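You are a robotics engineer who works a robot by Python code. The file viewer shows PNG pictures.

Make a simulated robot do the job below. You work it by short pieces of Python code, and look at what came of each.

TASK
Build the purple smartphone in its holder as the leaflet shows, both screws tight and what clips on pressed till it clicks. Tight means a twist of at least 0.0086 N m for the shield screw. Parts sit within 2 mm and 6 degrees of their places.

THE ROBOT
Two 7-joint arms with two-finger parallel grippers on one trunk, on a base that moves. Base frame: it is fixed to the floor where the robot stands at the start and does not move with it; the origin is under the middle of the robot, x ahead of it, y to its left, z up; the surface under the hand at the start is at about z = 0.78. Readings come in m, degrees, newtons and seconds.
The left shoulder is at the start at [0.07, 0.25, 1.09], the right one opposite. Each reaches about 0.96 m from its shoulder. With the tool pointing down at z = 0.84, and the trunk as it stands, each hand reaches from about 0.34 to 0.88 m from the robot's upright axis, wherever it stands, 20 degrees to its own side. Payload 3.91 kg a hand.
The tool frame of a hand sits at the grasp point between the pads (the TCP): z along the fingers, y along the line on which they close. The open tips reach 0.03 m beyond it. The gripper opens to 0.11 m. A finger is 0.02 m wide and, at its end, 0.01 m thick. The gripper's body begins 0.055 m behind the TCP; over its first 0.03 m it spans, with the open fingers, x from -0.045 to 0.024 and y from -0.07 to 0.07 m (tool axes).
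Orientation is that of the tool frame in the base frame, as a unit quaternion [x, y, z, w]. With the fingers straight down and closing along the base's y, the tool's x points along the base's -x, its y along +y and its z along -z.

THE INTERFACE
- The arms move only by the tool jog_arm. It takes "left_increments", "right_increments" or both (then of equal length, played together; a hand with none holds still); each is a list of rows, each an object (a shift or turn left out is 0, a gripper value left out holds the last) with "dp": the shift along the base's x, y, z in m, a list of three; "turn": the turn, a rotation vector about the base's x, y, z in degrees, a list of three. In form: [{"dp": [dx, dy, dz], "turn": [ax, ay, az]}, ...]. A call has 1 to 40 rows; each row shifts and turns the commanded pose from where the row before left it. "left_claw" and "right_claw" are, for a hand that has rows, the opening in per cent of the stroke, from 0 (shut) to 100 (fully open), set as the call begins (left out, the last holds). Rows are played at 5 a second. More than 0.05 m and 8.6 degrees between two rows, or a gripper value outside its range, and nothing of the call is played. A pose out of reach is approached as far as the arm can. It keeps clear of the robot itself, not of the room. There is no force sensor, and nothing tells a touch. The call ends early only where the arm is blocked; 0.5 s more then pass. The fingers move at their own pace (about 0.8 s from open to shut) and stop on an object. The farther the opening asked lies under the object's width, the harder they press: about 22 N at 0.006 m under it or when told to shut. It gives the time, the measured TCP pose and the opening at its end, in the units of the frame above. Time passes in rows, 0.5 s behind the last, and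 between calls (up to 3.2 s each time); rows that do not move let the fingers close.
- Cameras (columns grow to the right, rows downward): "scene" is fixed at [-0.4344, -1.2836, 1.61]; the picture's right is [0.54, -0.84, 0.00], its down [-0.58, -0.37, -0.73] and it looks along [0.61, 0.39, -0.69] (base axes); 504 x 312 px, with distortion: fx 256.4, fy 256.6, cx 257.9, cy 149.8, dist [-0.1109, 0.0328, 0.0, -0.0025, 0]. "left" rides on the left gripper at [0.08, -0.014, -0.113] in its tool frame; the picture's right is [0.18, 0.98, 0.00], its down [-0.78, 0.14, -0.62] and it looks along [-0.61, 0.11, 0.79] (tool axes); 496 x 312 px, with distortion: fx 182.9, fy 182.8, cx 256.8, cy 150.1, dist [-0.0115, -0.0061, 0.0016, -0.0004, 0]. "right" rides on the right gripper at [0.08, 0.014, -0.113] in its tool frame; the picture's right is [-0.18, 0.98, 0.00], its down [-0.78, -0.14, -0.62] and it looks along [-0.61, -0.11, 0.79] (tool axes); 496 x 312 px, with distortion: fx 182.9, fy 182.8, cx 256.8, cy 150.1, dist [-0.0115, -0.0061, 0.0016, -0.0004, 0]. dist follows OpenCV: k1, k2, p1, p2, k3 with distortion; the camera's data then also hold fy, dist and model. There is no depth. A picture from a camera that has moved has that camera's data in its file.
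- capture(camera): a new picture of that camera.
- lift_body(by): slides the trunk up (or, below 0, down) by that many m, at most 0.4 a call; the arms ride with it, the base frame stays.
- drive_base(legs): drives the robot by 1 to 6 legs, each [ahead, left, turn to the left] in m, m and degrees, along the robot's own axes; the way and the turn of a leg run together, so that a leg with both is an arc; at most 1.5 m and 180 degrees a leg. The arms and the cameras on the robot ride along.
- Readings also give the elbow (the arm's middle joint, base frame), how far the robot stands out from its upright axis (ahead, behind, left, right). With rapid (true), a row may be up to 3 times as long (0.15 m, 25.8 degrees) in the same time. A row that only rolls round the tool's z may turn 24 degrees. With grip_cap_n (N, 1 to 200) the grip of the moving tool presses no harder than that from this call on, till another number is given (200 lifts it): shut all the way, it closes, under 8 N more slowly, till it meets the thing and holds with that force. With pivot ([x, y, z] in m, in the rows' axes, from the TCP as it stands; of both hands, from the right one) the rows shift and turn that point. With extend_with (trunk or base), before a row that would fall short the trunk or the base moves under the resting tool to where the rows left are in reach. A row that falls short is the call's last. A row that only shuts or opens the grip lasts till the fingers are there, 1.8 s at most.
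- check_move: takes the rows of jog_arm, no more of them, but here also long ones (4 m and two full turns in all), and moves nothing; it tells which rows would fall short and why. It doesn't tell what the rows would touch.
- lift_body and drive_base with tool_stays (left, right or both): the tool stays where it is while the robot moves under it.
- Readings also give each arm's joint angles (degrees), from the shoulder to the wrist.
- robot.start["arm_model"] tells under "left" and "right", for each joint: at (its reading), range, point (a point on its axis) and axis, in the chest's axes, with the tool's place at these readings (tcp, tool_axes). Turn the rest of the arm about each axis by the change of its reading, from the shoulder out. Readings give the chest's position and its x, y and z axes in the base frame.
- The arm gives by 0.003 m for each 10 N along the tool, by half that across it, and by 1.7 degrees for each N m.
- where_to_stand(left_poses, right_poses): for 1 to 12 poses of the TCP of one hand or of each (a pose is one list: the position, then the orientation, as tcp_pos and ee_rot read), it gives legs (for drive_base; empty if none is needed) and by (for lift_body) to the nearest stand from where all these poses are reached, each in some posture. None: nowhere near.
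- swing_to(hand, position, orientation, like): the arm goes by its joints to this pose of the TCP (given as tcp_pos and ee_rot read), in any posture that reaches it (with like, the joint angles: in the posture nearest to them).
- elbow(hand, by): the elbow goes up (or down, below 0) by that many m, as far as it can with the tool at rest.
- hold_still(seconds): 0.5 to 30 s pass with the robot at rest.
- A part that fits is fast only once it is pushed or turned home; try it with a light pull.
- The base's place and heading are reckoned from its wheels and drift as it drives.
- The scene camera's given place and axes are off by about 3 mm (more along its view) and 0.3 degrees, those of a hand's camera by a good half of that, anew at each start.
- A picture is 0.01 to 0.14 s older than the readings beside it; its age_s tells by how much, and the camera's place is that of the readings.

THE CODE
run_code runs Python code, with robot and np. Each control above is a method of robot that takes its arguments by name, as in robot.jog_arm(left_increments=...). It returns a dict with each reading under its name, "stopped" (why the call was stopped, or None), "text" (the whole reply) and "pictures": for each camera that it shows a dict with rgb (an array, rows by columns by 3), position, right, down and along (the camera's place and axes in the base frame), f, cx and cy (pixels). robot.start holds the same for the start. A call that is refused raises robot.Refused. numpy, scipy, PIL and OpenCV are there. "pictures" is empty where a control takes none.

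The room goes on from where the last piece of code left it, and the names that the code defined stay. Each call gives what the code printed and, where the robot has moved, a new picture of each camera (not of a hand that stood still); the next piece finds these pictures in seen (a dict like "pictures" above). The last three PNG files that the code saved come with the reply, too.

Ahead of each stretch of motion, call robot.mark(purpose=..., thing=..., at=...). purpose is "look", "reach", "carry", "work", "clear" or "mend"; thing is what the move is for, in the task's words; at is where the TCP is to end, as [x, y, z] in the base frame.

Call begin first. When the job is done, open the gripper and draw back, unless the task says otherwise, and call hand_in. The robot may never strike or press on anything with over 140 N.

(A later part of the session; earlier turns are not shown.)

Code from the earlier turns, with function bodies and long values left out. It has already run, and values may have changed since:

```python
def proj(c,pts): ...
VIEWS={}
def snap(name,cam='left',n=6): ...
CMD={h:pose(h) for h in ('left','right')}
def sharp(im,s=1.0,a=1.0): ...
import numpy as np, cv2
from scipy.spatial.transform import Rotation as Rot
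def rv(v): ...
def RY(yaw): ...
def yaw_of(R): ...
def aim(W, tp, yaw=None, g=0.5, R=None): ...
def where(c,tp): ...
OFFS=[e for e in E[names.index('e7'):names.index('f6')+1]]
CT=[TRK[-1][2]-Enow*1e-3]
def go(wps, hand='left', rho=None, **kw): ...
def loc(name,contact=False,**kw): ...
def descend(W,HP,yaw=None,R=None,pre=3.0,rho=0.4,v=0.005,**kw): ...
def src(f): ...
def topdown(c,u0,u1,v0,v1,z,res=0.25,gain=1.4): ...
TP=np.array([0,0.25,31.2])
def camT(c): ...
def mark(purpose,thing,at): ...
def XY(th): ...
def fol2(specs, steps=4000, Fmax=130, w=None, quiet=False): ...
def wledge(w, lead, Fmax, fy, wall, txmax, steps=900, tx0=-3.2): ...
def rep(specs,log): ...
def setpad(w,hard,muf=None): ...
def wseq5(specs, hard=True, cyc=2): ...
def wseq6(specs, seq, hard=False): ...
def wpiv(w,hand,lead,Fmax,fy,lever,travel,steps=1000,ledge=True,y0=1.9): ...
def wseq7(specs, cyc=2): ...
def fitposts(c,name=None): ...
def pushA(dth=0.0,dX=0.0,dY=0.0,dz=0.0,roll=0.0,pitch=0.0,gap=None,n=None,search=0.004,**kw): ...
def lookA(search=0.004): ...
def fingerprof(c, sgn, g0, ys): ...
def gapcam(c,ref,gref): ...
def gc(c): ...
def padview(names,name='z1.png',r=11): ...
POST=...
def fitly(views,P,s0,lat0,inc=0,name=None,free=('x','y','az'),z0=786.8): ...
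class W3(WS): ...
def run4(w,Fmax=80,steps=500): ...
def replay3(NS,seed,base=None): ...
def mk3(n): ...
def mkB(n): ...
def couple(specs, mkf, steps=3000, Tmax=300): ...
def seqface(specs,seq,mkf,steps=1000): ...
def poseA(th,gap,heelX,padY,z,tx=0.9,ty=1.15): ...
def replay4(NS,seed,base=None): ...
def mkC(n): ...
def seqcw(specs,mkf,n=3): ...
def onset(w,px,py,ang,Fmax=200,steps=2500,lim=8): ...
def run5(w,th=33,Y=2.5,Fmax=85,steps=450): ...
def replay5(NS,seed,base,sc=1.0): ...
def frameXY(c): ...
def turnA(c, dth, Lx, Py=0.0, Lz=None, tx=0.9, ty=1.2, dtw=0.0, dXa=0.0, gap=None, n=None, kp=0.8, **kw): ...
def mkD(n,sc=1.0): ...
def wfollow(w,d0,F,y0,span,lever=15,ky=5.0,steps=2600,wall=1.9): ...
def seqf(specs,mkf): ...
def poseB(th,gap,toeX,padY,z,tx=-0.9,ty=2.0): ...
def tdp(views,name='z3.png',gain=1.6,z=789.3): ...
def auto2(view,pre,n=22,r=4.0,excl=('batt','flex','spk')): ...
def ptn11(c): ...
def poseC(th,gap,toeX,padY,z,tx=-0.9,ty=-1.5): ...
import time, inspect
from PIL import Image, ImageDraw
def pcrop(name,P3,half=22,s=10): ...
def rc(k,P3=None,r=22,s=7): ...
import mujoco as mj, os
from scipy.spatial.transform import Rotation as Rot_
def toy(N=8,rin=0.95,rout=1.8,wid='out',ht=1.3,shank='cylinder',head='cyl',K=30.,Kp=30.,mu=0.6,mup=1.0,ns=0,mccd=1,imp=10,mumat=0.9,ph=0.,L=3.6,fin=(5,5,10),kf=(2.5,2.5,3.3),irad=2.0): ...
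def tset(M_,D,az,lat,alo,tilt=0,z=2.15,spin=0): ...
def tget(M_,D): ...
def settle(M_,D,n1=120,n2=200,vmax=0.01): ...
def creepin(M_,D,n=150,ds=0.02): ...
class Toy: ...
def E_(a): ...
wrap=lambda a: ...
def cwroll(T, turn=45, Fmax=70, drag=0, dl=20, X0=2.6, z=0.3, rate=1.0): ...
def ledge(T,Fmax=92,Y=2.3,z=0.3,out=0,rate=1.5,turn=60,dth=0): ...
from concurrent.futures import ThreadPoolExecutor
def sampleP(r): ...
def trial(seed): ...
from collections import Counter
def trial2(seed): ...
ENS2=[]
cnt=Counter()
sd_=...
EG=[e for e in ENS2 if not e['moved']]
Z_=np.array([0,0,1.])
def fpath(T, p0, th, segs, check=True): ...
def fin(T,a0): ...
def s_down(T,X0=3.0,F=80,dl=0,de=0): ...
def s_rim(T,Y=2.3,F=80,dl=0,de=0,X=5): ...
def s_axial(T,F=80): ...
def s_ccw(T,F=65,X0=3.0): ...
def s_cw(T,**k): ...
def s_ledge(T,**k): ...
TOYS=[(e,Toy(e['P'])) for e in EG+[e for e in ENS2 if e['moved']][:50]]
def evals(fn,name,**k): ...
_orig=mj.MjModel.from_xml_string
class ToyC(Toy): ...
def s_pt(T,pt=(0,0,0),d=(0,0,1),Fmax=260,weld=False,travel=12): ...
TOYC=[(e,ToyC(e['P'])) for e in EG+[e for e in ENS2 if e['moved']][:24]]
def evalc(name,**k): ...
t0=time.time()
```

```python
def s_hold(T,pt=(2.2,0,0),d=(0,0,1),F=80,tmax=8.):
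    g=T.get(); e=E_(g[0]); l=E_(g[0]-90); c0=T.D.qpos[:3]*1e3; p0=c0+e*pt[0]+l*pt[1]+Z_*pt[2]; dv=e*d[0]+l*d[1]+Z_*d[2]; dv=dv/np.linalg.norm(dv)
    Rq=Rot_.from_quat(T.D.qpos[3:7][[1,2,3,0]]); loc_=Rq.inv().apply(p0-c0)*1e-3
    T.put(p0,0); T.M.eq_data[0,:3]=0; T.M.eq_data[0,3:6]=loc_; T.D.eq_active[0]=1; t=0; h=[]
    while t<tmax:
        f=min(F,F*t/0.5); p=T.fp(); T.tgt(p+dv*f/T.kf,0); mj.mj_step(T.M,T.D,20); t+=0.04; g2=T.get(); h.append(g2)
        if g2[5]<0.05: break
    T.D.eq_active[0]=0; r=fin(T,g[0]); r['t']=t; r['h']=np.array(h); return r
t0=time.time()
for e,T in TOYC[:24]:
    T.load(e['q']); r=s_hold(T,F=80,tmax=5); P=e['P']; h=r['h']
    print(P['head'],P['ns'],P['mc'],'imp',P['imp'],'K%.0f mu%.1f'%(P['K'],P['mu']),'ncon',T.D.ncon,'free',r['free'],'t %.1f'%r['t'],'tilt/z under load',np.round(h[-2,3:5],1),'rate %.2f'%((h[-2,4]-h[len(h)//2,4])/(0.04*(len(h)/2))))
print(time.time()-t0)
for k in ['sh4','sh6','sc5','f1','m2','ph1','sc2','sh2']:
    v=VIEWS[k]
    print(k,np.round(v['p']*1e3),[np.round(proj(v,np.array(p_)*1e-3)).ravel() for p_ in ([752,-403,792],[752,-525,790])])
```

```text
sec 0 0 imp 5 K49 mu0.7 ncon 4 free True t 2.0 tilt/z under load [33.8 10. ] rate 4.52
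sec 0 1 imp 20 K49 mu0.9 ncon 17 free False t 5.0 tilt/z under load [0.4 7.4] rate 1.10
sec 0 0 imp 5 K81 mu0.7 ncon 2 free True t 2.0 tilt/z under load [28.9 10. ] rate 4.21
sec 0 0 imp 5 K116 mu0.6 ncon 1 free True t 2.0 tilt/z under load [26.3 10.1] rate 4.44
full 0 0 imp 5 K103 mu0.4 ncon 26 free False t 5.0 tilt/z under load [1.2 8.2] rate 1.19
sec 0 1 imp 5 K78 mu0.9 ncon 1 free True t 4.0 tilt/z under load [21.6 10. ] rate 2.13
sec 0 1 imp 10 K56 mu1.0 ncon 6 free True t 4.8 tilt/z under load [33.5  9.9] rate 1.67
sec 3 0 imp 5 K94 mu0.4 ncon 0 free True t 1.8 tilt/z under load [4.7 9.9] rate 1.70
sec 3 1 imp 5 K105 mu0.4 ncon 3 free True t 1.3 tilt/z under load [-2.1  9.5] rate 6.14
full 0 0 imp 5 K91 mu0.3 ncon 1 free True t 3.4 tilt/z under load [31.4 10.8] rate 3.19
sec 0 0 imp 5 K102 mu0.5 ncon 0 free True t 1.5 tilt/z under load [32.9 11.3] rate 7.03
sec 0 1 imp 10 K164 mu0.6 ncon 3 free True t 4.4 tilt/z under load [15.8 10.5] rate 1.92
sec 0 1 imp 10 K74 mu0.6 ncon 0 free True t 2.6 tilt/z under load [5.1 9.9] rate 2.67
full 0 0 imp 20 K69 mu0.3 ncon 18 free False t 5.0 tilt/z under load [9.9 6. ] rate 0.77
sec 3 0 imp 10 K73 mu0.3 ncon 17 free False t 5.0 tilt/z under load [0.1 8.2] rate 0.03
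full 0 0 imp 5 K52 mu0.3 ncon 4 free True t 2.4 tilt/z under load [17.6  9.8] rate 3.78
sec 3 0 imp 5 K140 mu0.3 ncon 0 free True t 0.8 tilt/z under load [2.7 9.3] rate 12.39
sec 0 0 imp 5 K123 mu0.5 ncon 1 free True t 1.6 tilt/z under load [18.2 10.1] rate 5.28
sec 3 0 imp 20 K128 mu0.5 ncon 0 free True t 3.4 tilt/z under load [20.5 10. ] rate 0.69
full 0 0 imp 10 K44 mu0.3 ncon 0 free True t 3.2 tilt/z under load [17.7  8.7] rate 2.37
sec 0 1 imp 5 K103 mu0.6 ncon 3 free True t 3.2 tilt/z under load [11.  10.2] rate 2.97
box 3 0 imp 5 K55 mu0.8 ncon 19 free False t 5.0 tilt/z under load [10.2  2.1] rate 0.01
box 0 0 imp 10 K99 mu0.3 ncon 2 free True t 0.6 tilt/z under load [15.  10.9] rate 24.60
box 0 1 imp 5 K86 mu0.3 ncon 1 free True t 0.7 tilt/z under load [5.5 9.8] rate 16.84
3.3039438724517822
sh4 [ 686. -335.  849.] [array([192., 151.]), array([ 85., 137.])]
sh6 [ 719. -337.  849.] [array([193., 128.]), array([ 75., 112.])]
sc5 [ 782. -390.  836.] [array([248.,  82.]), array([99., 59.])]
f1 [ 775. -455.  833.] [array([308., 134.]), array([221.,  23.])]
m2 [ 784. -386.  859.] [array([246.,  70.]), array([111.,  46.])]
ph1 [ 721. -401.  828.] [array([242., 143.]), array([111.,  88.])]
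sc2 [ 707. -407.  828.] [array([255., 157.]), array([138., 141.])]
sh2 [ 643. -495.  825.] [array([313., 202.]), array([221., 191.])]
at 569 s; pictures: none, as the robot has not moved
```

```python
rows=[]
for k,v in VIEWS.items():
    if not isinstance(v,dict) or 'p' not in v or 'rgb' not in v: continue
    try:
        p,R=camT(v) if False else (None,None)
        a=proj(v,np.array([752,-520,790])*1e-3).ravel(); b=proj(v,np.array([752,-490,790])*1e-3).ravel()
        if 10<a[0]<486 and 10<a[1]<302 and 0<b[0]<496 and 0<b[1]<312: rows.append((np.linalg.norm(a-b),k,np.round(v['p']*1e3).tolist(),round(yaw_of(v['R'])),np.round(a).tolist()))
    except Exception as e: pass
rows.sort(reverse=True)
for r in rows[:40]: print(r)
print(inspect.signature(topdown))
```

```text
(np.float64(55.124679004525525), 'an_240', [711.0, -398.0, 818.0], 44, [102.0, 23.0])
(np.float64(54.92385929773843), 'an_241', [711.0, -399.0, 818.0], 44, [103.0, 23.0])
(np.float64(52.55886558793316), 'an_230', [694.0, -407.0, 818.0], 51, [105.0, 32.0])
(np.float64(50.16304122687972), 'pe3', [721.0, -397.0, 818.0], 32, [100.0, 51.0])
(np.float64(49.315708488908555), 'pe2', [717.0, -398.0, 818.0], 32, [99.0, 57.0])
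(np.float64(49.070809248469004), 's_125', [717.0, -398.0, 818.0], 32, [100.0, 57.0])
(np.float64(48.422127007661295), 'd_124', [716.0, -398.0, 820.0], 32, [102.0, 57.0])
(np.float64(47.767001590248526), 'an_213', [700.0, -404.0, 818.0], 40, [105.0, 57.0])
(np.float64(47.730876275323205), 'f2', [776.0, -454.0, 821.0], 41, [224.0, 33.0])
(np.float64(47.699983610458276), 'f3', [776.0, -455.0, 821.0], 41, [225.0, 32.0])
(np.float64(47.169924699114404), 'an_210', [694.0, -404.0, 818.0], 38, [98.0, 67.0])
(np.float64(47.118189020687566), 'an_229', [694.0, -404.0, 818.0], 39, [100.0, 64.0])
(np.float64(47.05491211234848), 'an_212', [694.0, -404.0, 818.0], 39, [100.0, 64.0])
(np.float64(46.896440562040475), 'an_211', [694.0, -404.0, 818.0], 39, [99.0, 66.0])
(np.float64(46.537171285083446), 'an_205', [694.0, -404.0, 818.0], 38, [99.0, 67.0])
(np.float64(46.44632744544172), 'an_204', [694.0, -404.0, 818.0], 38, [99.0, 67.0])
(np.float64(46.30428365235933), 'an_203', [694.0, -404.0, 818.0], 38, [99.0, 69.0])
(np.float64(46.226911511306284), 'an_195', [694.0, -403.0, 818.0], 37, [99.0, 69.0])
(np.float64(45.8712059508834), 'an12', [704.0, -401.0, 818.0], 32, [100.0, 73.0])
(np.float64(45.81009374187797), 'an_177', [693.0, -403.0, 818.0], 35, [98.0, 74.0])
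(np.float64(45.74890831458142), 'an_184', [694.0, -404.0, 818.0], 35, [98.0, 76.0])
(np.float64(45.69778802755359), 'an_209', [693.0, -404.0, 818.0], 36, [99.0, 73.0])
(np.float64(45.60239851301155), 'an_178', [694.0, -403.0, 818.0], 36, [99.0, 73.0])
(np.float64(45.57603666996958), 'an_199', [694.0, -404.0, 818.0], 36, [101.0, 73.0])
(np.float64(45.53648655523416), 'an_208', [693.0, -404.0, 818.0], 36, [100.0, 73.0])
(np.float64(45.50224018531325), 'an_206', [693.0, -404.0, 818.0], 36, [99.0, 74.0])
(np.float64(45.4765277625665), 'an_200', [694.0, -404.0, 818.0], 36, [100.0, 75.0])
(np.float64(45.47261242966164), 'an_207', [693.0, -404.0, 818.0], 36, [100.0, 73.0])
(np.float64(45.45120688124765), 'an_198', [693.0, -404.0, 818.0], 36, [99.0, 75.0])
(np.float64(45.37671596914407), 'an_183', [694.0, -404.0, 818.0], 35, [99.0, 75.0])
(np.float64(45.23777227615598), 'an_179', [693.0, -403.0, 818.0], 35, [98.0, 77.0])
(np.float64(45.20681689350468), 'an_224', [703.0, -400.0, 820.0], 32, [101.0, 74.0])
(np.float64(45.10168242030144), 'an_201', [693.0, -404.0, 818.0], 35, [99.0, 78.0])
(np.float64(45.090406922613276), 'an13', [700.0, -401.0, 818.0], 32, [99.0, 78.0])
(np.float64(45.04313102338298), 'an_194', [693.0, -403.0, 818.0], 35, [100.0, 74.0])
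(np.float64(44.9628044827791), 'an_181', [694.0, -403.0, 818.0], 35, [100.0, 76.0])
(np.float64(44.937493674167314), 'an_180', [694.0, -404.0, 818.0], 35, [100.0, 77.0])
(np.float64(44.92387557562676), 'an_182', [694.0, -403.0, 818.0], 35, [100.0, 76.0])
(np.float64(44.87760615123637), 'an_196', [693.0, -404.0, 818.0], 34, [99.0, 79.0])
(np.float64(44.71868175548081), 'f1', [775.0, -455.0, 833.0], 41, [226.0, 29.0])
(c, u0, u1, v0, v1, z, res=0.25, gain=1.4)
at 569 s; pictures: none, as the robot has not moved
```

```python
def bbcrop(v,pts,pad=10,s=5,g=1.5,lab=''):
    uv=np.array([proj(v,np.array(p_)*1e-3).ravel() for p_ in pts]); x0,y0=np.maximum(uv.min(0)-pad,0).astype(int); x1,y1=np.minimum(uv.max(0)+pad,[495,311]).astype(int)
    im=(v['f32'] if 'f32' in v else v['rgb'])[y0:y1,x0:x1].astype(np.float32); 
    if im.max()<=1.5: im=im*255
    im=cv2.resize(im,None,fx=s,fy=s,interpolation=cv2.INTER_CUBIC); im=np.clip(255*(np.clip(im,0,255)/255.)**0.8*g,0,255).astype(np.uint8).copy(); cv2.putText(im,lab,(5,20),0,0.7,(0,255,0),2); return im
TWP=[[745,-395,797],[760,-395,787],[745,-530,797],[760,-530,787]]
ims=[bbcrop(VIEWS[k],TWP,s=7,lab=k,g=1.3) for k in ['an_241','pe3','f2','sh2','sh4']]
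W_=max(i.shape[1] for i in ims); print([i.shape for i in ims])
Image.fromarray(np.concatenate([np.pad(i,((0,0),(0,W_-i.shape[1]),(0,0))) for i in ims[:2]],0)).save('z1.png')
Image.fromarray(np.concatenate([np.pad(i,((0,0),(0,W_-i.shape[1]),(0,0))) for i in ims[2:]],0)[:1990]).save('z2.png')
r_=robot.capture(camera='right'); pr_=r_['pictures']['right']; Image.fromarray(cv2.resize(pr_['rgb'],None,fx=3.5,fy=3.5,interpolation=cv2.INTER_CUBIC)).save('z3.png')
```

```text
[(1106, 1162, 3), (945, 1281, 3), (1085, 966, 3), (224, 875, 3), (280, 1036, 3)]
at 569 s; pictures: z2.png, z3.png
```

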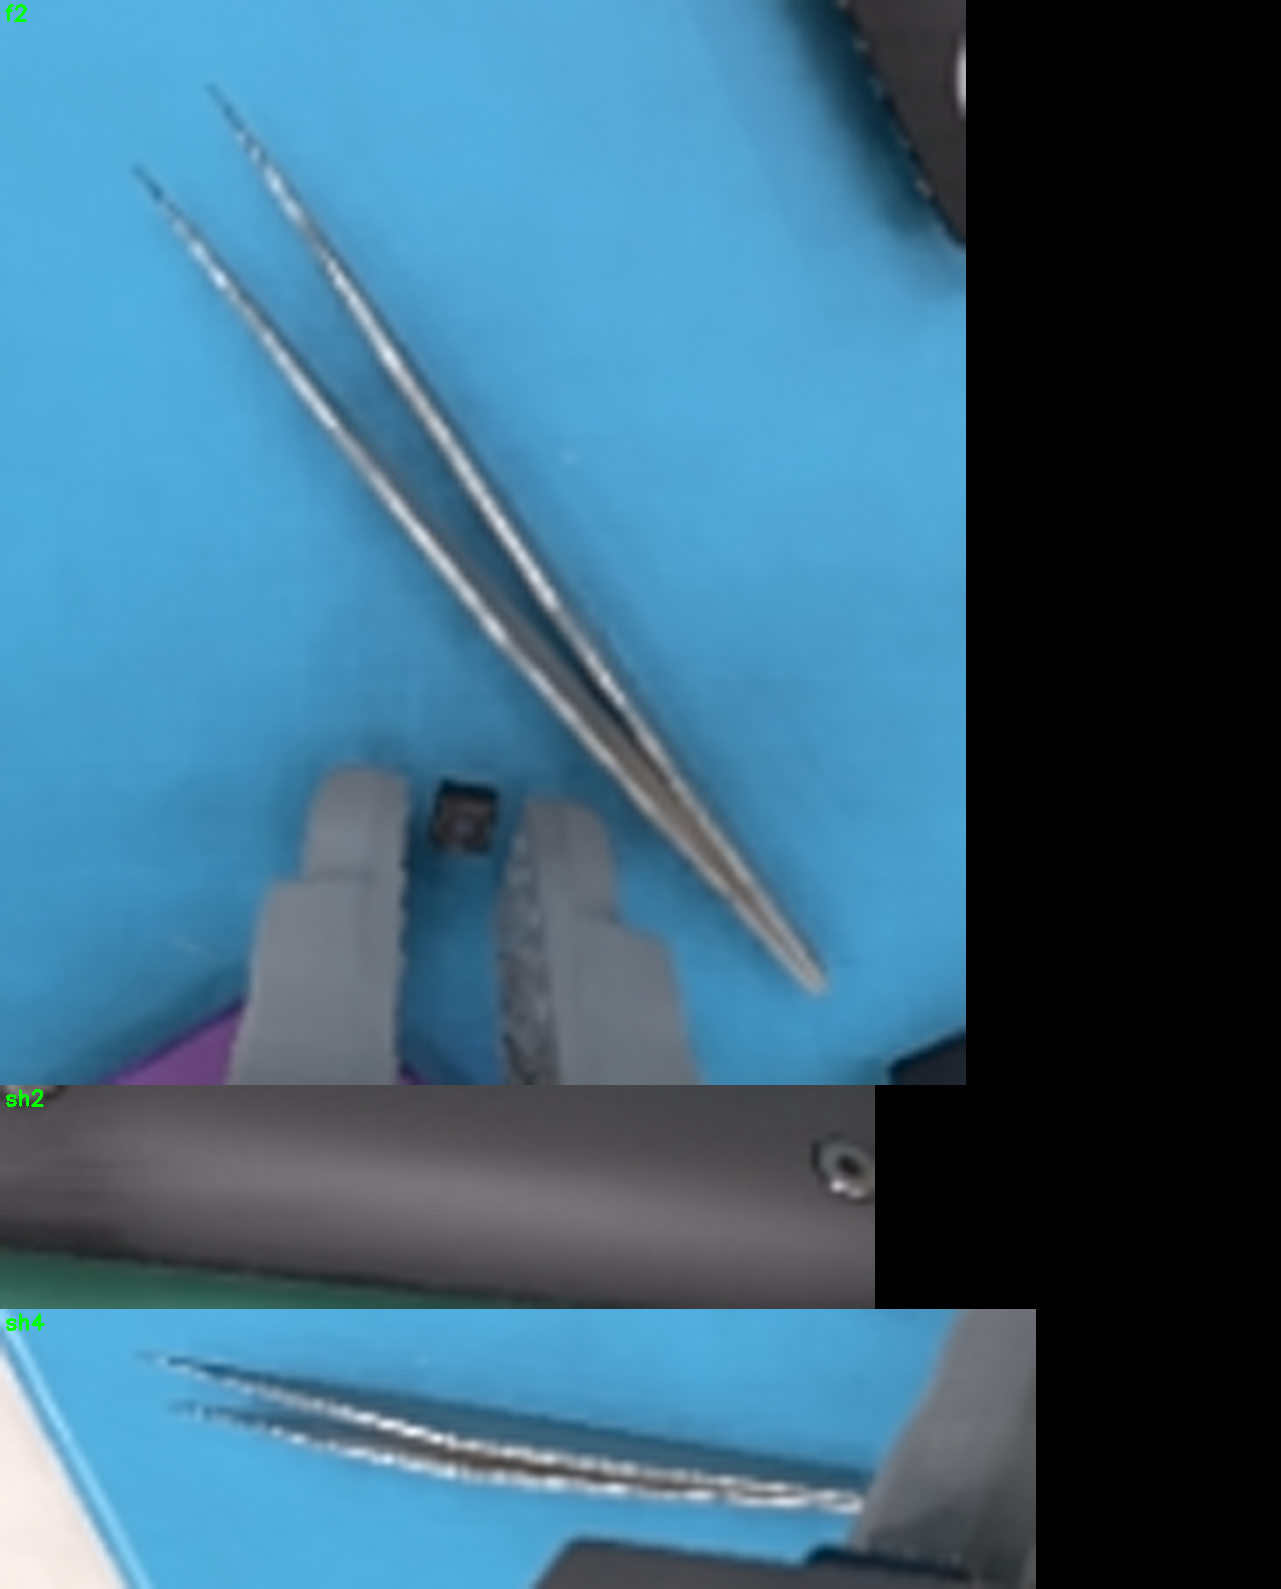

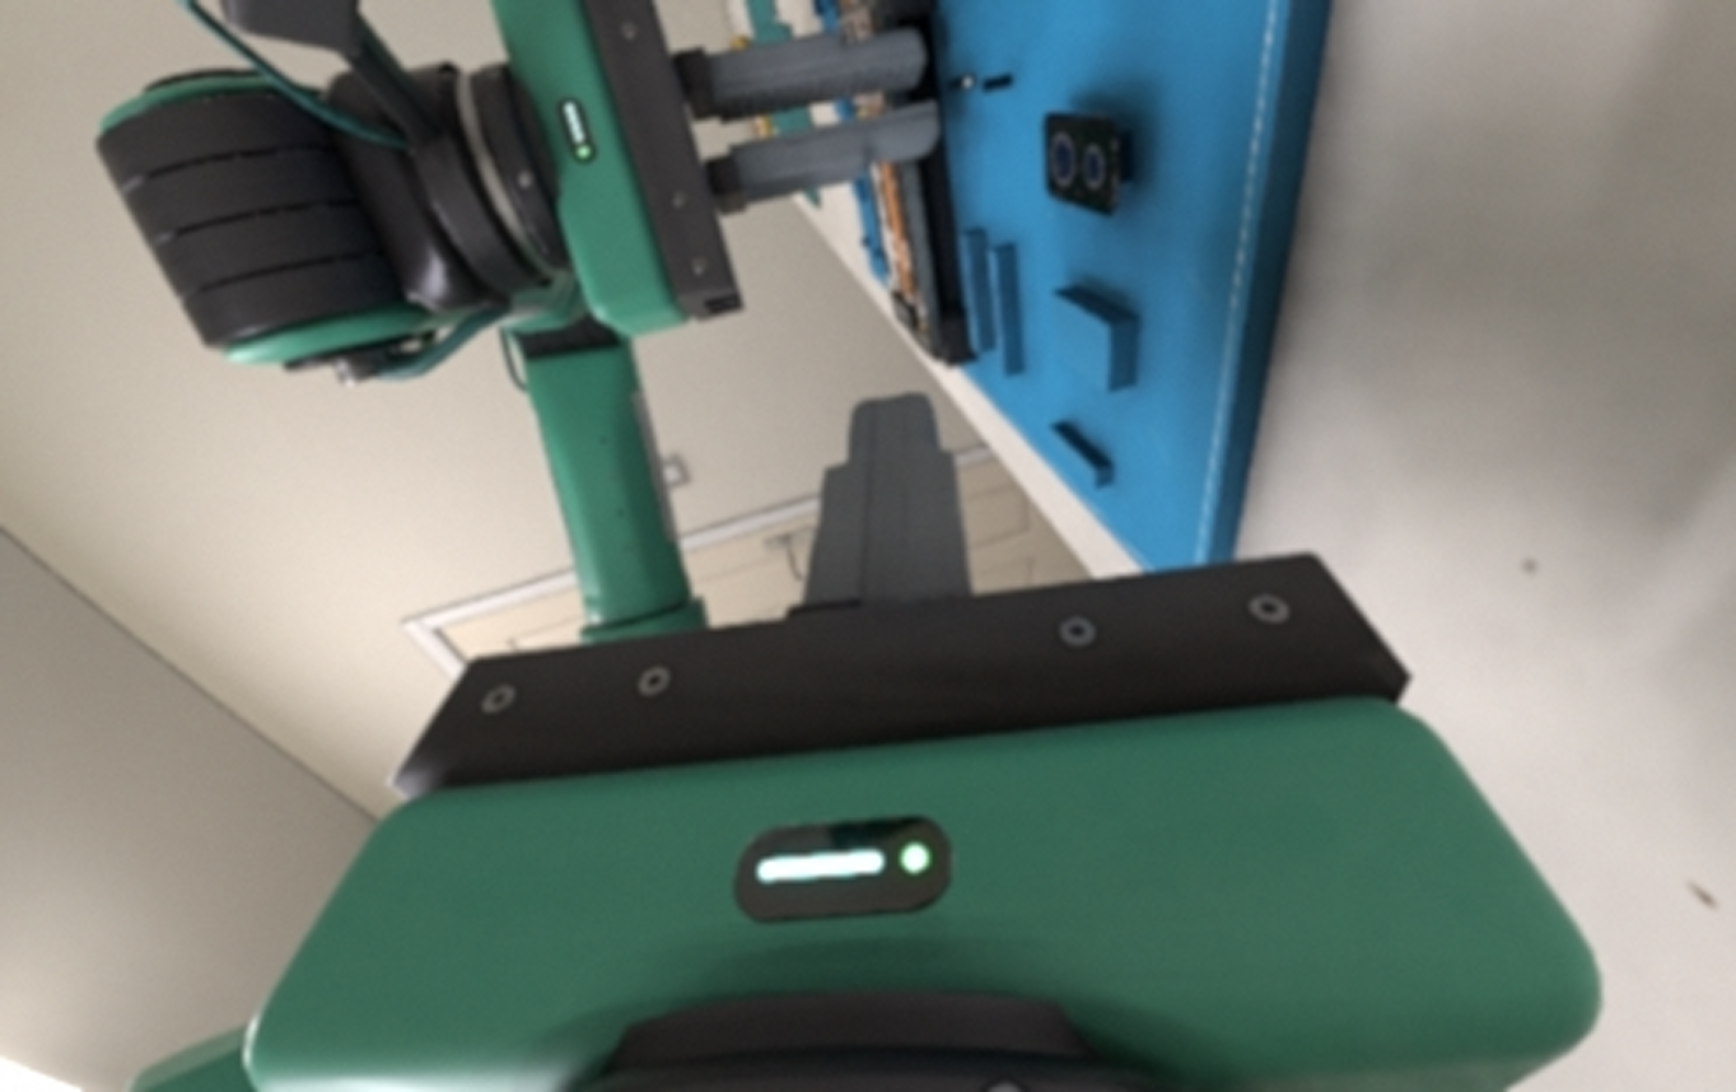

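```python
ims=[bbcrop(VIEWS[k],TWP,s=5,lab=k,g=1.3) for k in ['an_241','pe3','cx1','cw1']]
print([i.shape for i in ims])
H_=max(i.shape[0] for i in ims); W_=max(i.shape[1] for i in ims)
pd_=[np.pad(i,((0,H_-i.shape[0]),(0,W_-i.shape[1]),(0,0))) for i in ims]
im=np.concatenate([np.concatenate(pd_[:2],1),np.concatenate(pd_[2:],1)],0); print(im.shape)
Image.fromarray(im[:1990,:1990]).save('z1.png')
r_=robot.capture(camera='scene'); Image.fromarray(cv2.resize(r_['pictures']['scene']['rgb'],None,fx=3.5,fy=3.5,interpolation=cv2.INTER_CUBIC)).save('z2.png')
r_=robot.capture(camera='left'); Image.fromarray(cv2.resize(r_['pictures']['left']['rgb'],None,fx=3.5,fy=3.5,interpolation=cv2.INTER_CUBIC)).save('z3.png')
```

```text
[(790, 830, 3), (675, 915, 3), (500, 855, 3), (575, 295, 3)]
(1580, 1830, 3)
at 569 s; pictures: z1.png, z2.png, z3.png
```

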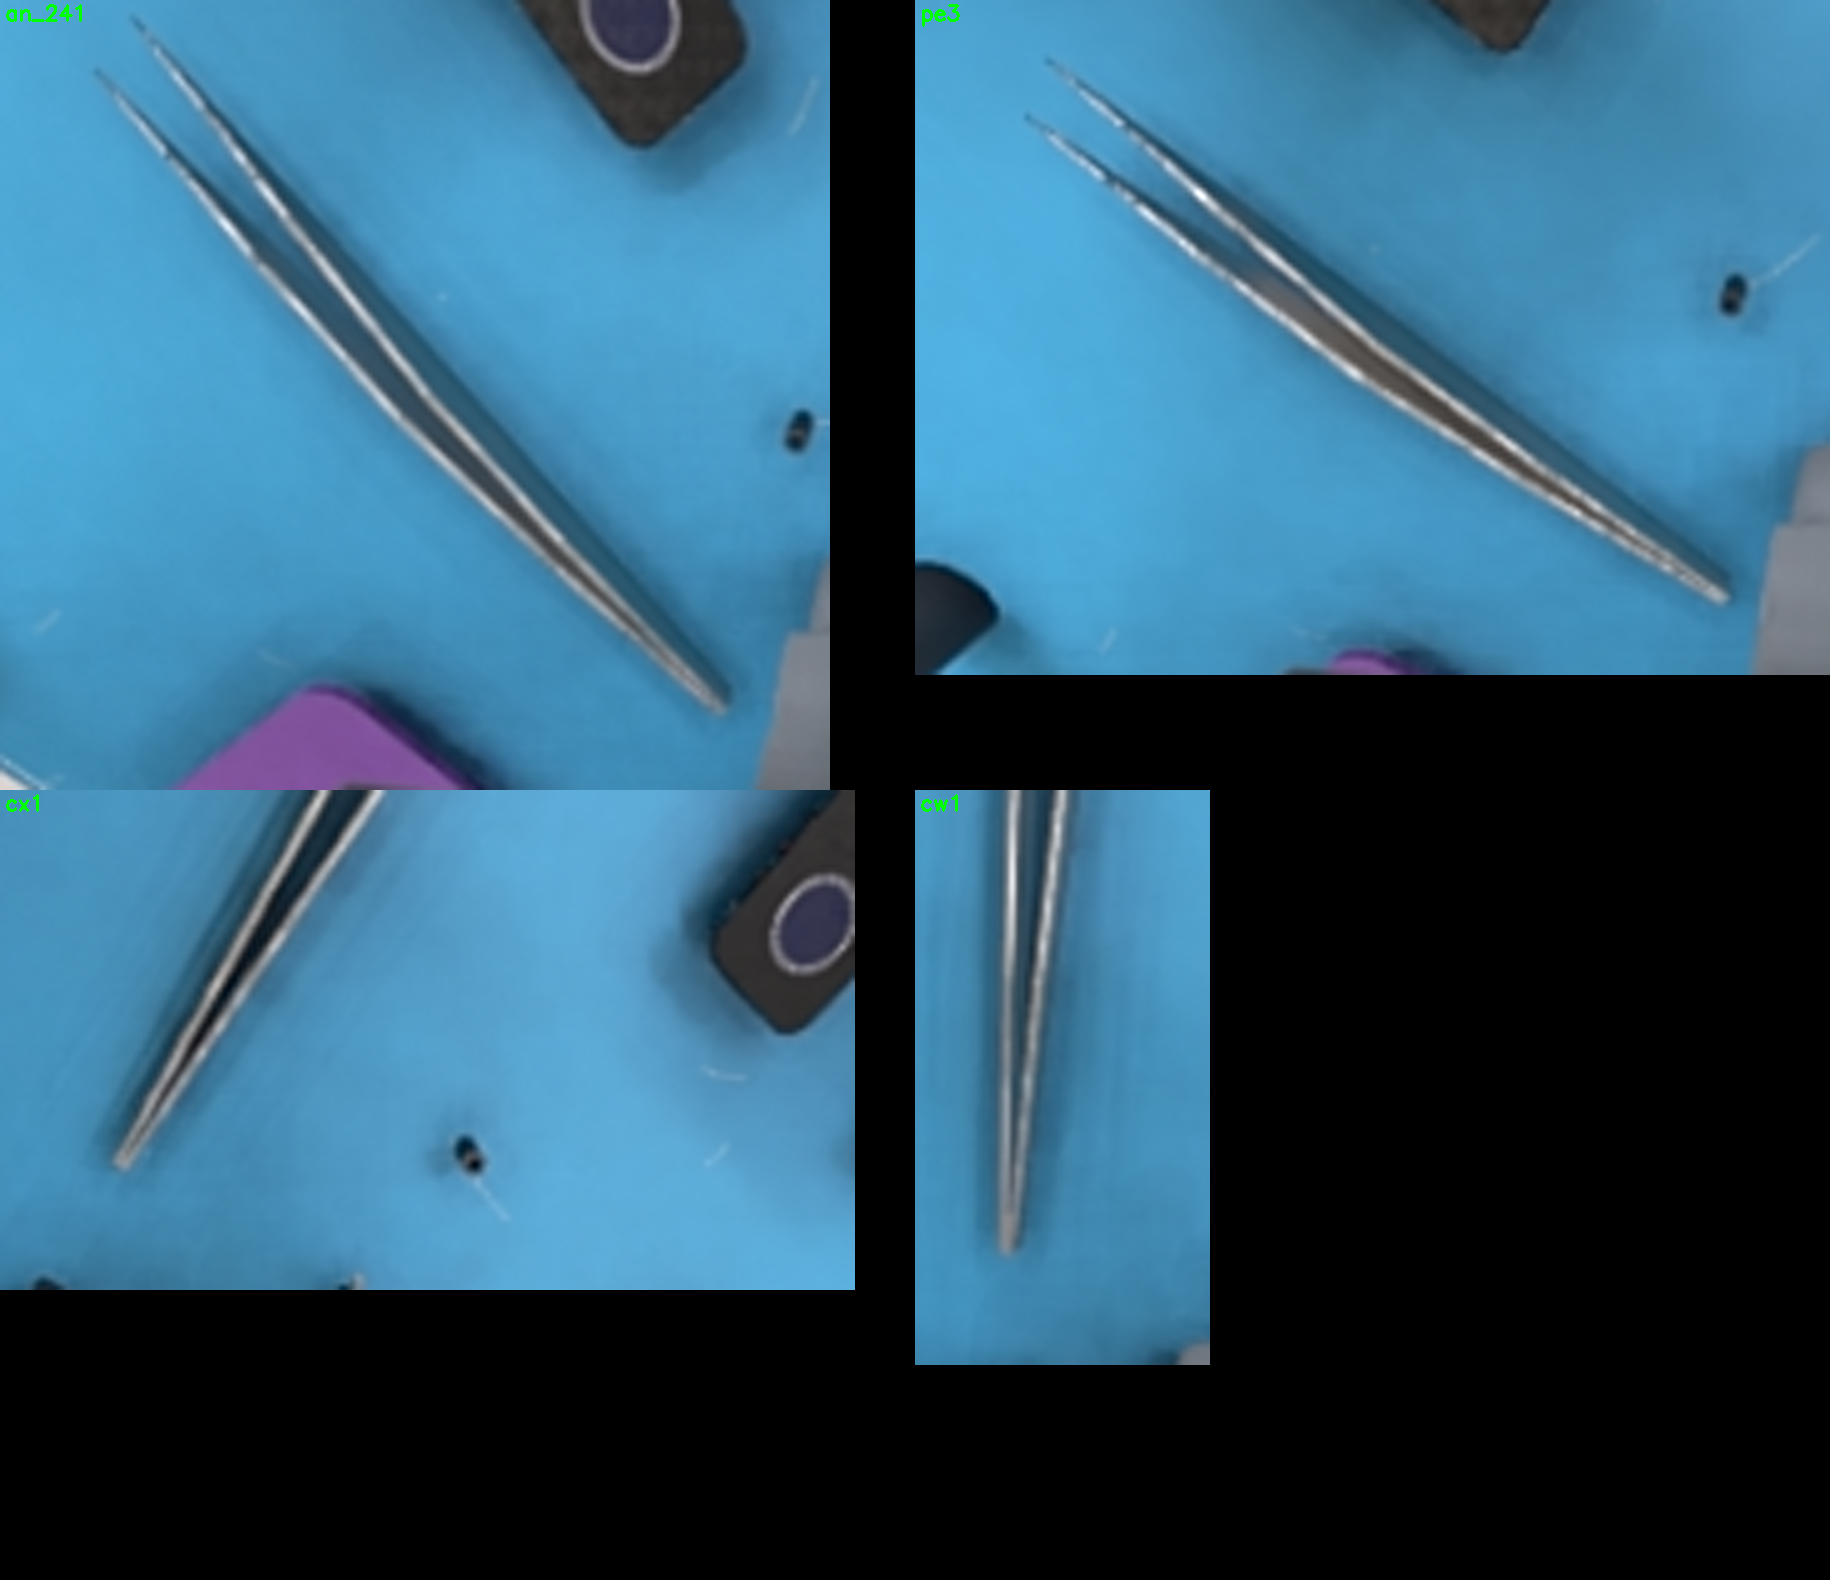

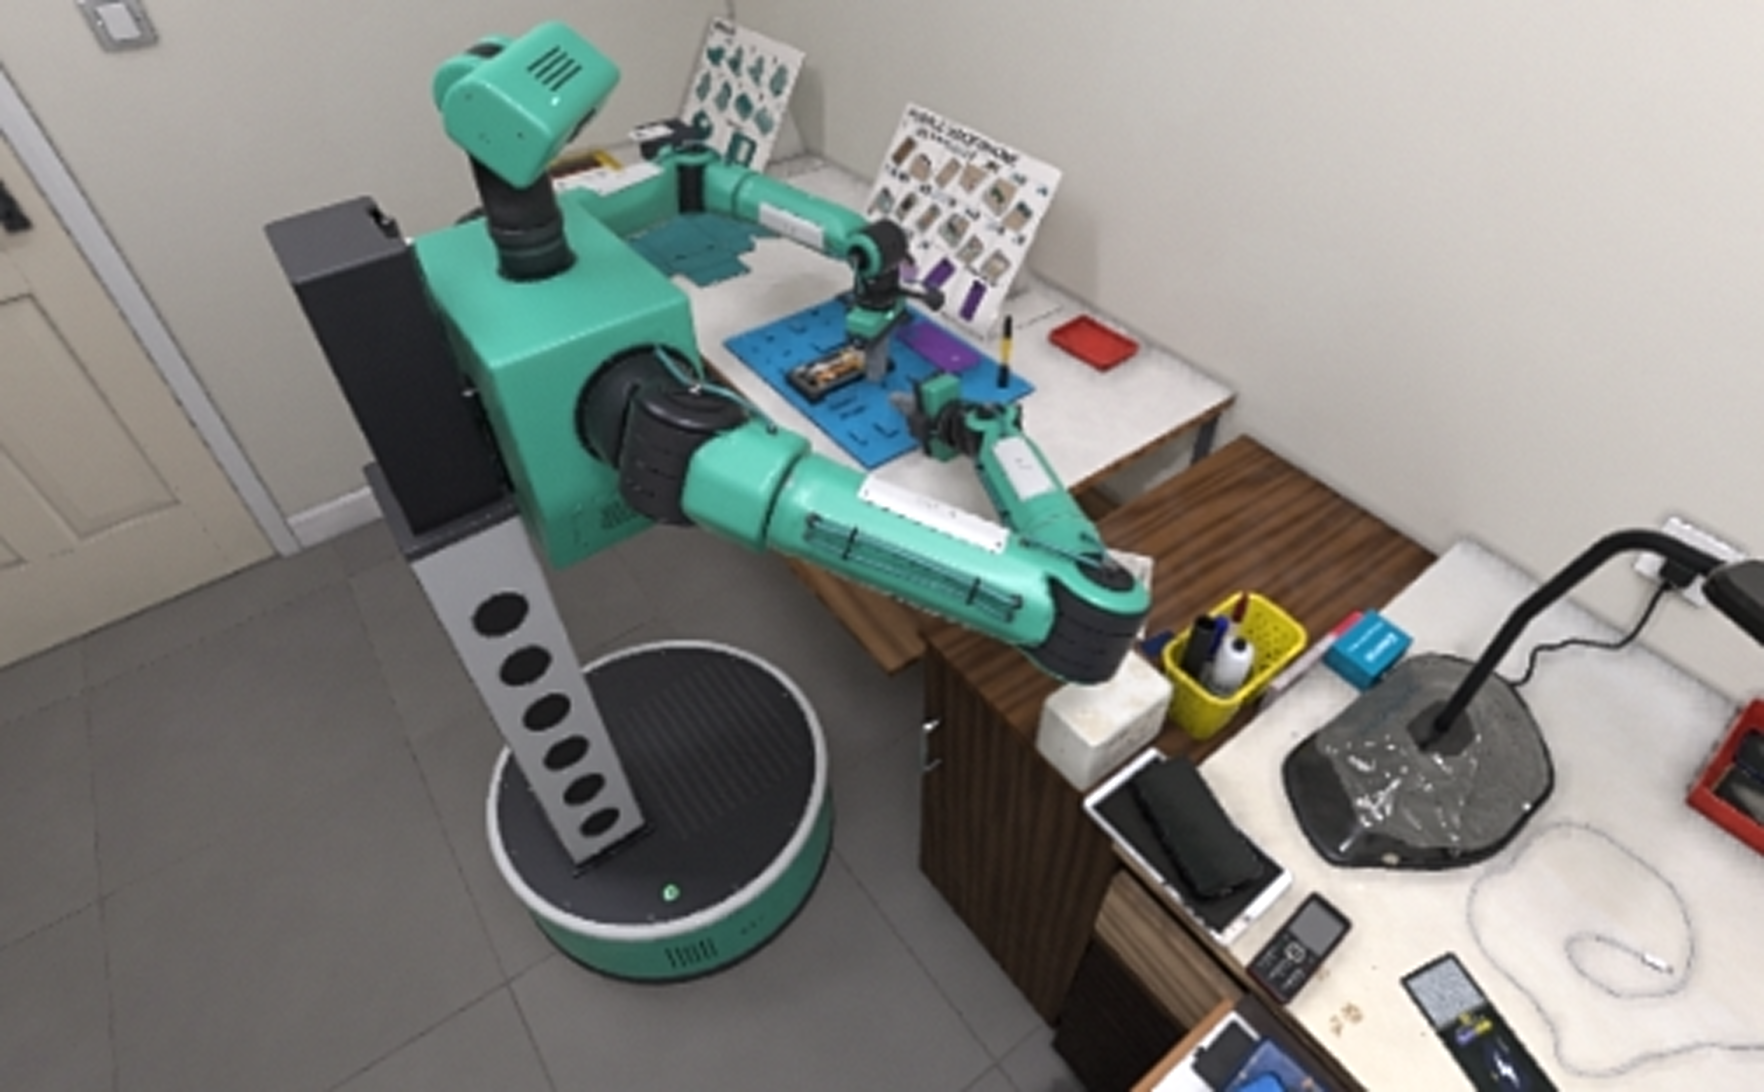

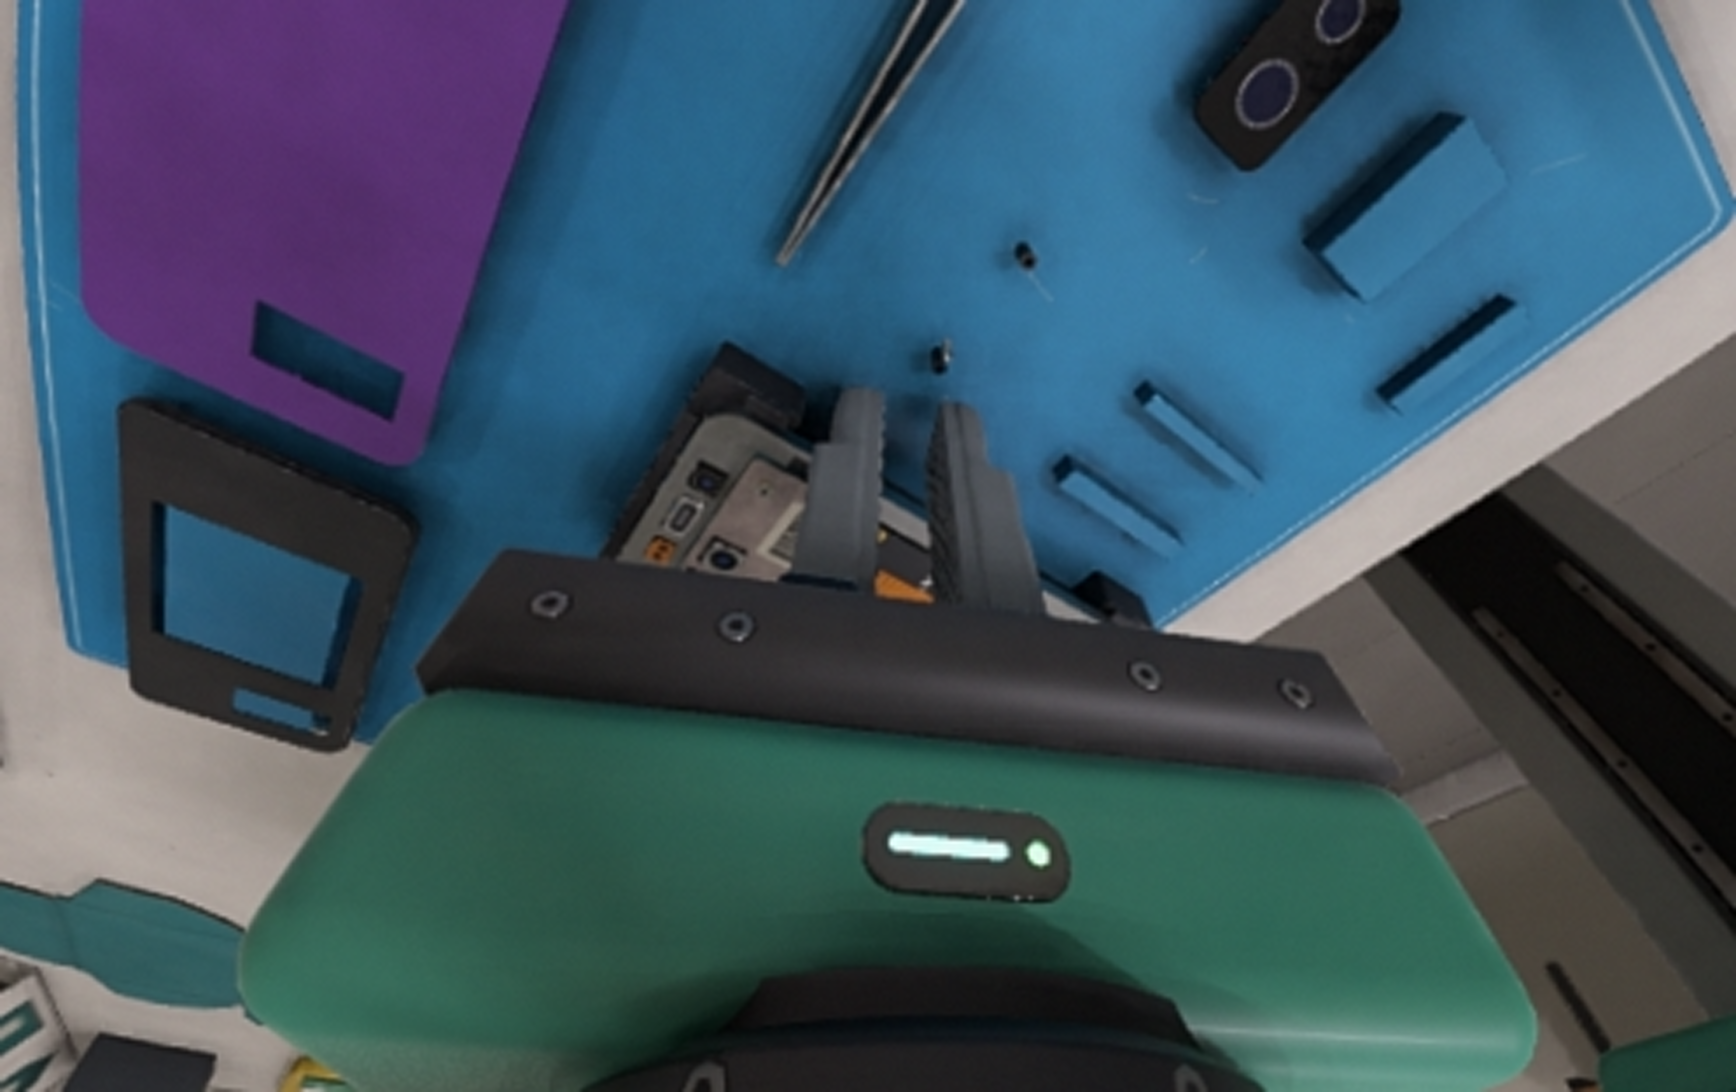

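```python
cr0=snap('Rref',cam='right',n=10)
uv=proj(cr0,np.r_[POST[:2],790]*1e-3).ravel(); print(uv, cr0['position'], np.linalg.norm(cr0['position']*1e3-np.r_[POST[:2],790]))
def rz(cs,name='z1.png',cx=276,cy=23,r=12,s=24,g=1.6):
    ims=[]
    for cc in cs:
        im=cc['f32'][cy-r:cy+r,cx-r:cx+r]; im=cv2.resize(sharp(im.astype(np.float32),1,0.4).astype(np.float32),None,fx=s,fy=s,interpolation=cv2.INTER_CUBIC); im=np.clip(255*(np.clip(im,0,255)/255)**0.8*g,0,255).astype(np.uint8)
        ims.append(np.ascontiguousarray(np.rot90(im,-1)))
    Image.fromarray(np.concatenate(ims,1)).save(name)
rz([cr0])
class Toy2(Toy):
    def __init__(s,P):
        class _MM:
            @staticmethod
            def from_xml_string(x):
                import re
                x=x.replace('<geom name="f" type="box" size="0.005 0.005 0.01" pos="-0.005 -0.005 0.01" euler="0.001 0 0"/>','<body name="fa" gravcomp="1"><inertial pos="0 0 0" mass="1" diaginertia="1e-3 1e-3 1e-3"/><joint type="slide" axis="0 1 0" damping="300"/><geom name="f" type="box" size="0.01 0.005 0.01" pos="0.01 -0.005 0.01"/></body><body name="fb" gravcomp="1"><inertial pos="0 0 0" mass="1" diaginertia="1e-3 1e-3 1e-3"/><joint type="slide" axis="0 -1 0" damping="300"/><geom name="f2" type="box" size="0.01 0.005 0.01" pos="0.01 0.005 0.01"/></body>')
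                extra=''.join(m_.replace('geom1="f"','geom1="f2"') for m_ in re.findall(r'<pair geom1="f" [^>]*/>',x))
                return _orig(x.replace('</contact>',extra+'</contact>'))
        g_=Toy.__init__.__globals__; old=g_['mj']
        import types; g_['mj']=types.SimpleNamespace(MjModel=_MM,MjData=old.MjData)
        try: Toy.__init__(s,P)
        finally: g_['mj']=old
def pinch(T,q,F=20,v=1.0,X0=2.4):
    mj.mj_resetData(T.M,T.D); T.D.qpos[:7]=q[:7]; T.away(); mj.mj_step(T.M,T.D,50); g=T.get(); e=E_(g[0]); l=E_(g[0]-90); p0=e*X0+l*g[1]+Z_*0.1
    T.put(p0,g[0]); T.D.qpos[11:13]=-0.001; T.D.qfrc_applied[10:12]=F; mj.mj_step(T.M,T.D,150); gap=-T.D.qpos[11:13].sum()*1e3; t=0; Fm=0; z=0
    while T.fp()[2]<g[4]+0.3 and t<12:
        z=min(z+v*0.04,T.fp()[2]+12/3.3); T.tgt(p0+Z_*z,g[0]); mj.mj_step(T.M,T.D,20); t+=0.04; Fm=max(Fm,T.F()[2])
    g2=T.get(); return g2[4]-g[4],t,Fm,gap
for e in EG[:16]:
    T=Toy2(e['P']); P=e['P']; print(P['head'],P['ns'],P['mc'],P['shank'][:3],'K%.0f Kp%.0f imp%d'%(P['K'],P['Kp'],P['imp']),np.round(pinch(T,e['q']),2))
```

```text
[276.43407888  21.96852897] [ 0.71774237 -0.65652732  0.8802    ] 267.20072795204084
sec 0 0 cap K49 Kp30 imp5 [0.47 3.28 2.95 0.98]
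sec 0 1 cyl K49 Kp22 imp20 [0.   4.44 7.86 0.45]
sec 0 0 cyl K81 Kp33 imp5 [0.15 2.88 1.93 0.51]
sec 0 0 cyl K116 Kp31 imp5 [0.11 2.64 1.49 0.37]
full 0 0 cyl K103 Kp32 imp5 [0.36 3.12 2.37 0.37]
sec 0 1 cyl K78 Kp49 imp5 [0.24 3.08 3.84 1.22]
sec 0 1 cyl K56 Kp23 imp10 [-0.03  1.84  0.    0.5 ]
sec 3 0 cyl K94 Kp23 imp5 [ 1.96  3.44  3.16 -0.06]
sec 3 1 cyl K105 Kp39 imp5 [-0.24  2.12  1.79  1.6 ]
full 0 0 cyl K91 Kp51 imp5 [0.36 3.64 3.46 0.85]
sec 0 0 cyl K102 Kp33 imp5 [0.17 2.96 2.27 0.51]
sec 0 1 cyl K164 Kp23 imp10 [-0.22  2.44  2.25  0.59]
sec 0 1 cyl K74 Kp38 imp10 [-0.04  3.72  4.88  1.14]
full 0 0 cap K69 Kp30 imp20 [0.48 4.32 5.71 1.04]
sec 3 0 cyl K73 Kp52 imp10 [2.49 4.88 6.77 1.06]
full 0 0 cap K52 Kp27 imp5 [0.28 3.64 3.93 0.93]
at 569 s; pictures: z1.png
```

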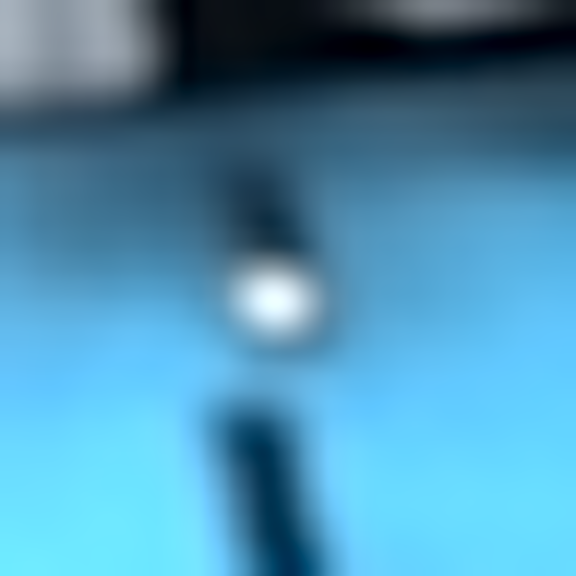

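```python
c=VIEWS['cx1']; CT[0]=c['p']-np.median(OFFS[-14:],0)*1e-3
TH=-65.; X_,Y_=XY(TH); X_=X_; 
def Wp(hx,y,z): W=POST+(hx+10.7)*X_+y*Y_; W[2]=z; return W
mark('mend','screw (jammed in its post): draw it up',Wp(2.5,-1.5,818)*1e-3)
print(CMD['left'][0],CT[0],np.median(OFFS[-14:],0))
Rd=RY(TH+180)
p1,_=aim(Wp(2.6,-1.5,799.5),TP,R=Rd); p2,_=aim(Wp(2.6,-1.5,791.0),TP,R=Rd)
off=CMD['left'][0]-c['p']; print(off)
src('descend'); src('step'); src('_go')
```

```text
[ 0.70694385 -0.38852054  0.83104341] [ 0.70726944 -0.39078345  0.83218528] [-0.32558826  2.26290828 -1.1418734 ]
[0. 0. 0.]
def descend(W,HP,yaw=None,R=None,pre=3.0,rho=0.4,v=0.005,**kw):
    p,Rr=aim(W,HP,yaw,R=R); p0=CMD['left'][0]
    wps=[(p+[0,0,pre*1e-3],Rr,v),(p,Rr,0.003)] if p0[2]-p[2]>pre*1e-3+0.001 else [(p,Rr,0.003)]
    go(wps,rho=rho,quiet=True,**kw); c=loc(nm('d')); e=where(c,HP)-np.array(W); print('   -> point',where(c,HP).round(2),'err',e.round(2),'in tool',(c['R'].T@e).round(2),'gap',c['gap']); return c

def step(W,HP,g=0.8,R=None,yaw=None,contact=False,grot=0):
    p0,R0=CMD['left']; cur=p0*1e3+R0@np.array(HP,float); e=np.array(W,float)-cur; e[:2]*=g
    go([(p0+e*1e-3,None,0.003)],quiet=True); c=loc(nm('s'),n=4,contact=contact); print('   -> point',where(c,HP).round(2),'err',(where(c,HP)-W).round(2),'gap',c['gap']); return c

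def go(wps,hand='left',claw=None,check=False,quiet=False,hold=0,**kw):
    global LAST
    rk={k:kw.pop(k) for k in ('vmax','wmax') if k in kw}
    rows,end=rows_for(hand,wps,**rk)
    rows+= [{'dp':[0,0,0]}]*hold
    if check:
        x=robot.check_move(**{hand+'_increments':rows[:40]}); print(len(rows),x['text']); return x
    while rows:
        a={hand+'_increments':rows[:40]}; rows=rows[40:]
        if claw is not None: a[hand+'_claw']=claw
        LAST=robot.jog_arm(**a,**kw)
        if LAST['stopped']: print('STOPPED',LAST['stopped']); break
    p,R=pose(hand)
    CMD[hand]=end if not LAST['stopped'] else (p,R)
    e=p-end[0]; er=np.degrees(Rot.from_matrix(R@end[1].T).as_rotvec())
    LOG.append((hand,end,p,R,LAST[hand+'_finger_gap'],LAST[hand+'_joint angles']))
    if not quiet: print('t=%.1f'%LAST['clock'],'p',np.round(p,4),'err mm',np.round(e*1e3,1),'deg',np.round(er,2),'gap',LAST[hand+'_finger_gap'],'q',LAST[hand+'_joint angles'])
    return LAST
at 569 s; pictures: none, as the robot has not moved
```

```python
p0=CMD['left'][0]
go([(p0+(p1-p0)*0.5,rv(Rot.from_matrix(Rd@CMD['left'][1].T).as_rotvec(degrees=True)*0.5)@CMD['left'][1],0.008),(p1,Rd,0.008),(p2+[0,0,0.003],Rd,0.005),(p2,Rd,0.003)],quiet=True)
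c=loc('up1',search=0.005)
def rep_(c):
    e=where(c,[-10.7,0.25,31.2])-POST; print('heel X %.2f centre Y %.2f z %.2f'%(e@X_,e@Y_,where(c,TP)[2]),'theta %.1f'%(yaw_of(c['R'])-180),'tilt',np.degrees([c['R'][:,2]@X_,c['R'][:,2]@Y_]).round(2),'gap',c['gap'])
rep_(c)
Image.fromarray(bbcrop(c,[np.r_[POST[:2],790]],pad=30,s=14,g=1.8)).save('z1.png')
```

```text
pose [ 712.61 -418.45  824.39] sd [0.1  0.07 0.11] n 27 rms px 0.41 d_read [ 0.82 -1.85 -0.82  0.03  0.02  0.4 ] bad [('scrD', [-1.6, 0.1]), ('Bfped4', [0.9, 0.6]), ('Cfped4', [0.9, 0.4])]
  act-cmd [ 0.53 -0.65  2.19] deg [-0.1   0.11 -0.45] yaw 114.55 tool z [-0.002  -0.0017 -1.    ] TIP [ 712.55 -418.5   794.39]
  off-mean [ 0.53 -0.65  2.19]
heel X 3.44 centre Y -1.29 z 793.19 theta -65.5 tilt [ 0.04 -0.14] gap 0.013
at 571 s; pictures: scene, left, z1.png
```

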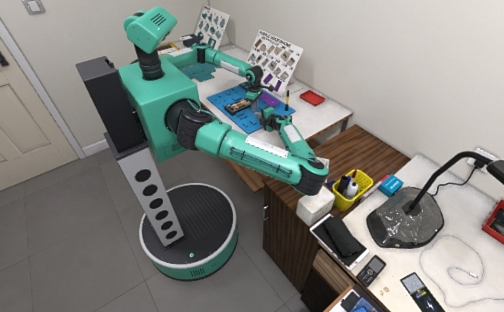

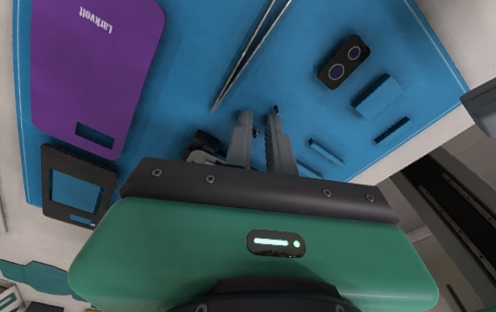

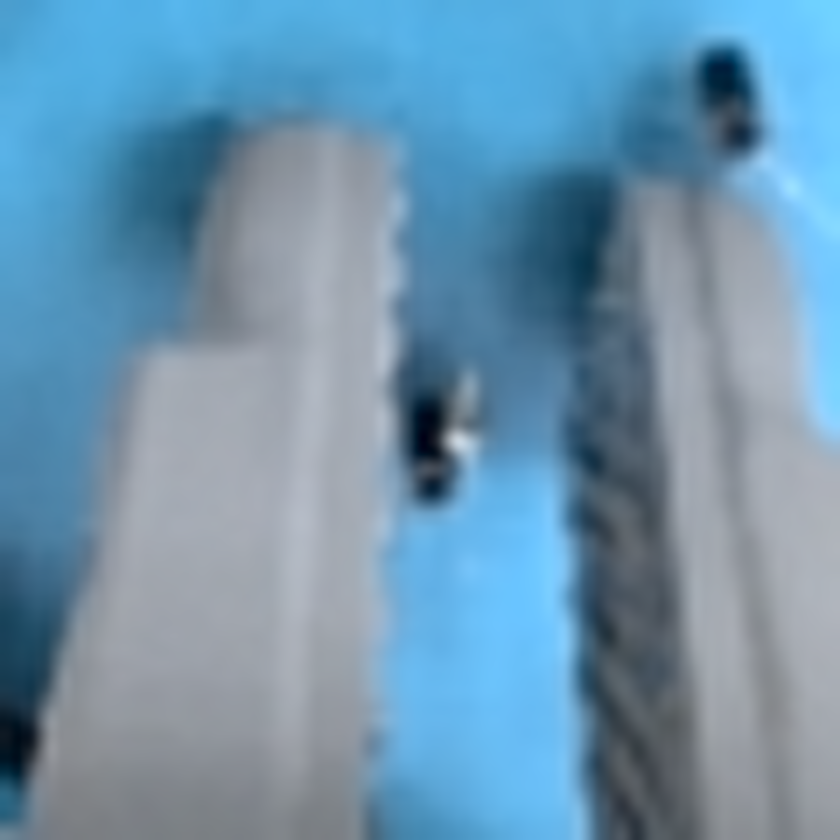

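```python
q_=fitly([c],POST,-65,1.5,name='z2.png',free=('x','y','az','px','py'))
HH=np.array([-10.7,0.25,31.2])
c=descend(Wp(2.5,-1.5,787.2),HH,R=Rd,rho=None,pre=0)
rep_(c)
```

```text
az -67 lateral 2.04 axial(underside) 1.35 inc 0 z0 786.80 {}
pose [ 714.44 -422.    821.69] sd [0.11 0.07 0.11] n 27 rms px 0.33 d_read [ 1.23 -0.9  -0.83 -0.01 -0.19  0.38] bad [('scrD', [-1.2, 0.4])]
  act-cmd [-2.11  5.4   3.28] deg [0.39 0.26 0.  ] yaw 114.78 tool z [-0.0056  0.006  -1.    ] TIP [ 714.27 -421.82  791.69]
  off-mean [-1.58  4.74  5.48]
   -> point [ 709.55 -412.2   790.57] err [-2.26  5.61  3.37] in tool [-6.06 -0.29 -3.33] gap 0.0134
heel X 7.16 centre Y -1.18 z 790.49 theta -65.2 tilt [-0.44 -0.14] gap 0.0134
at 572 s; pictures: scene, left, z2.png
```

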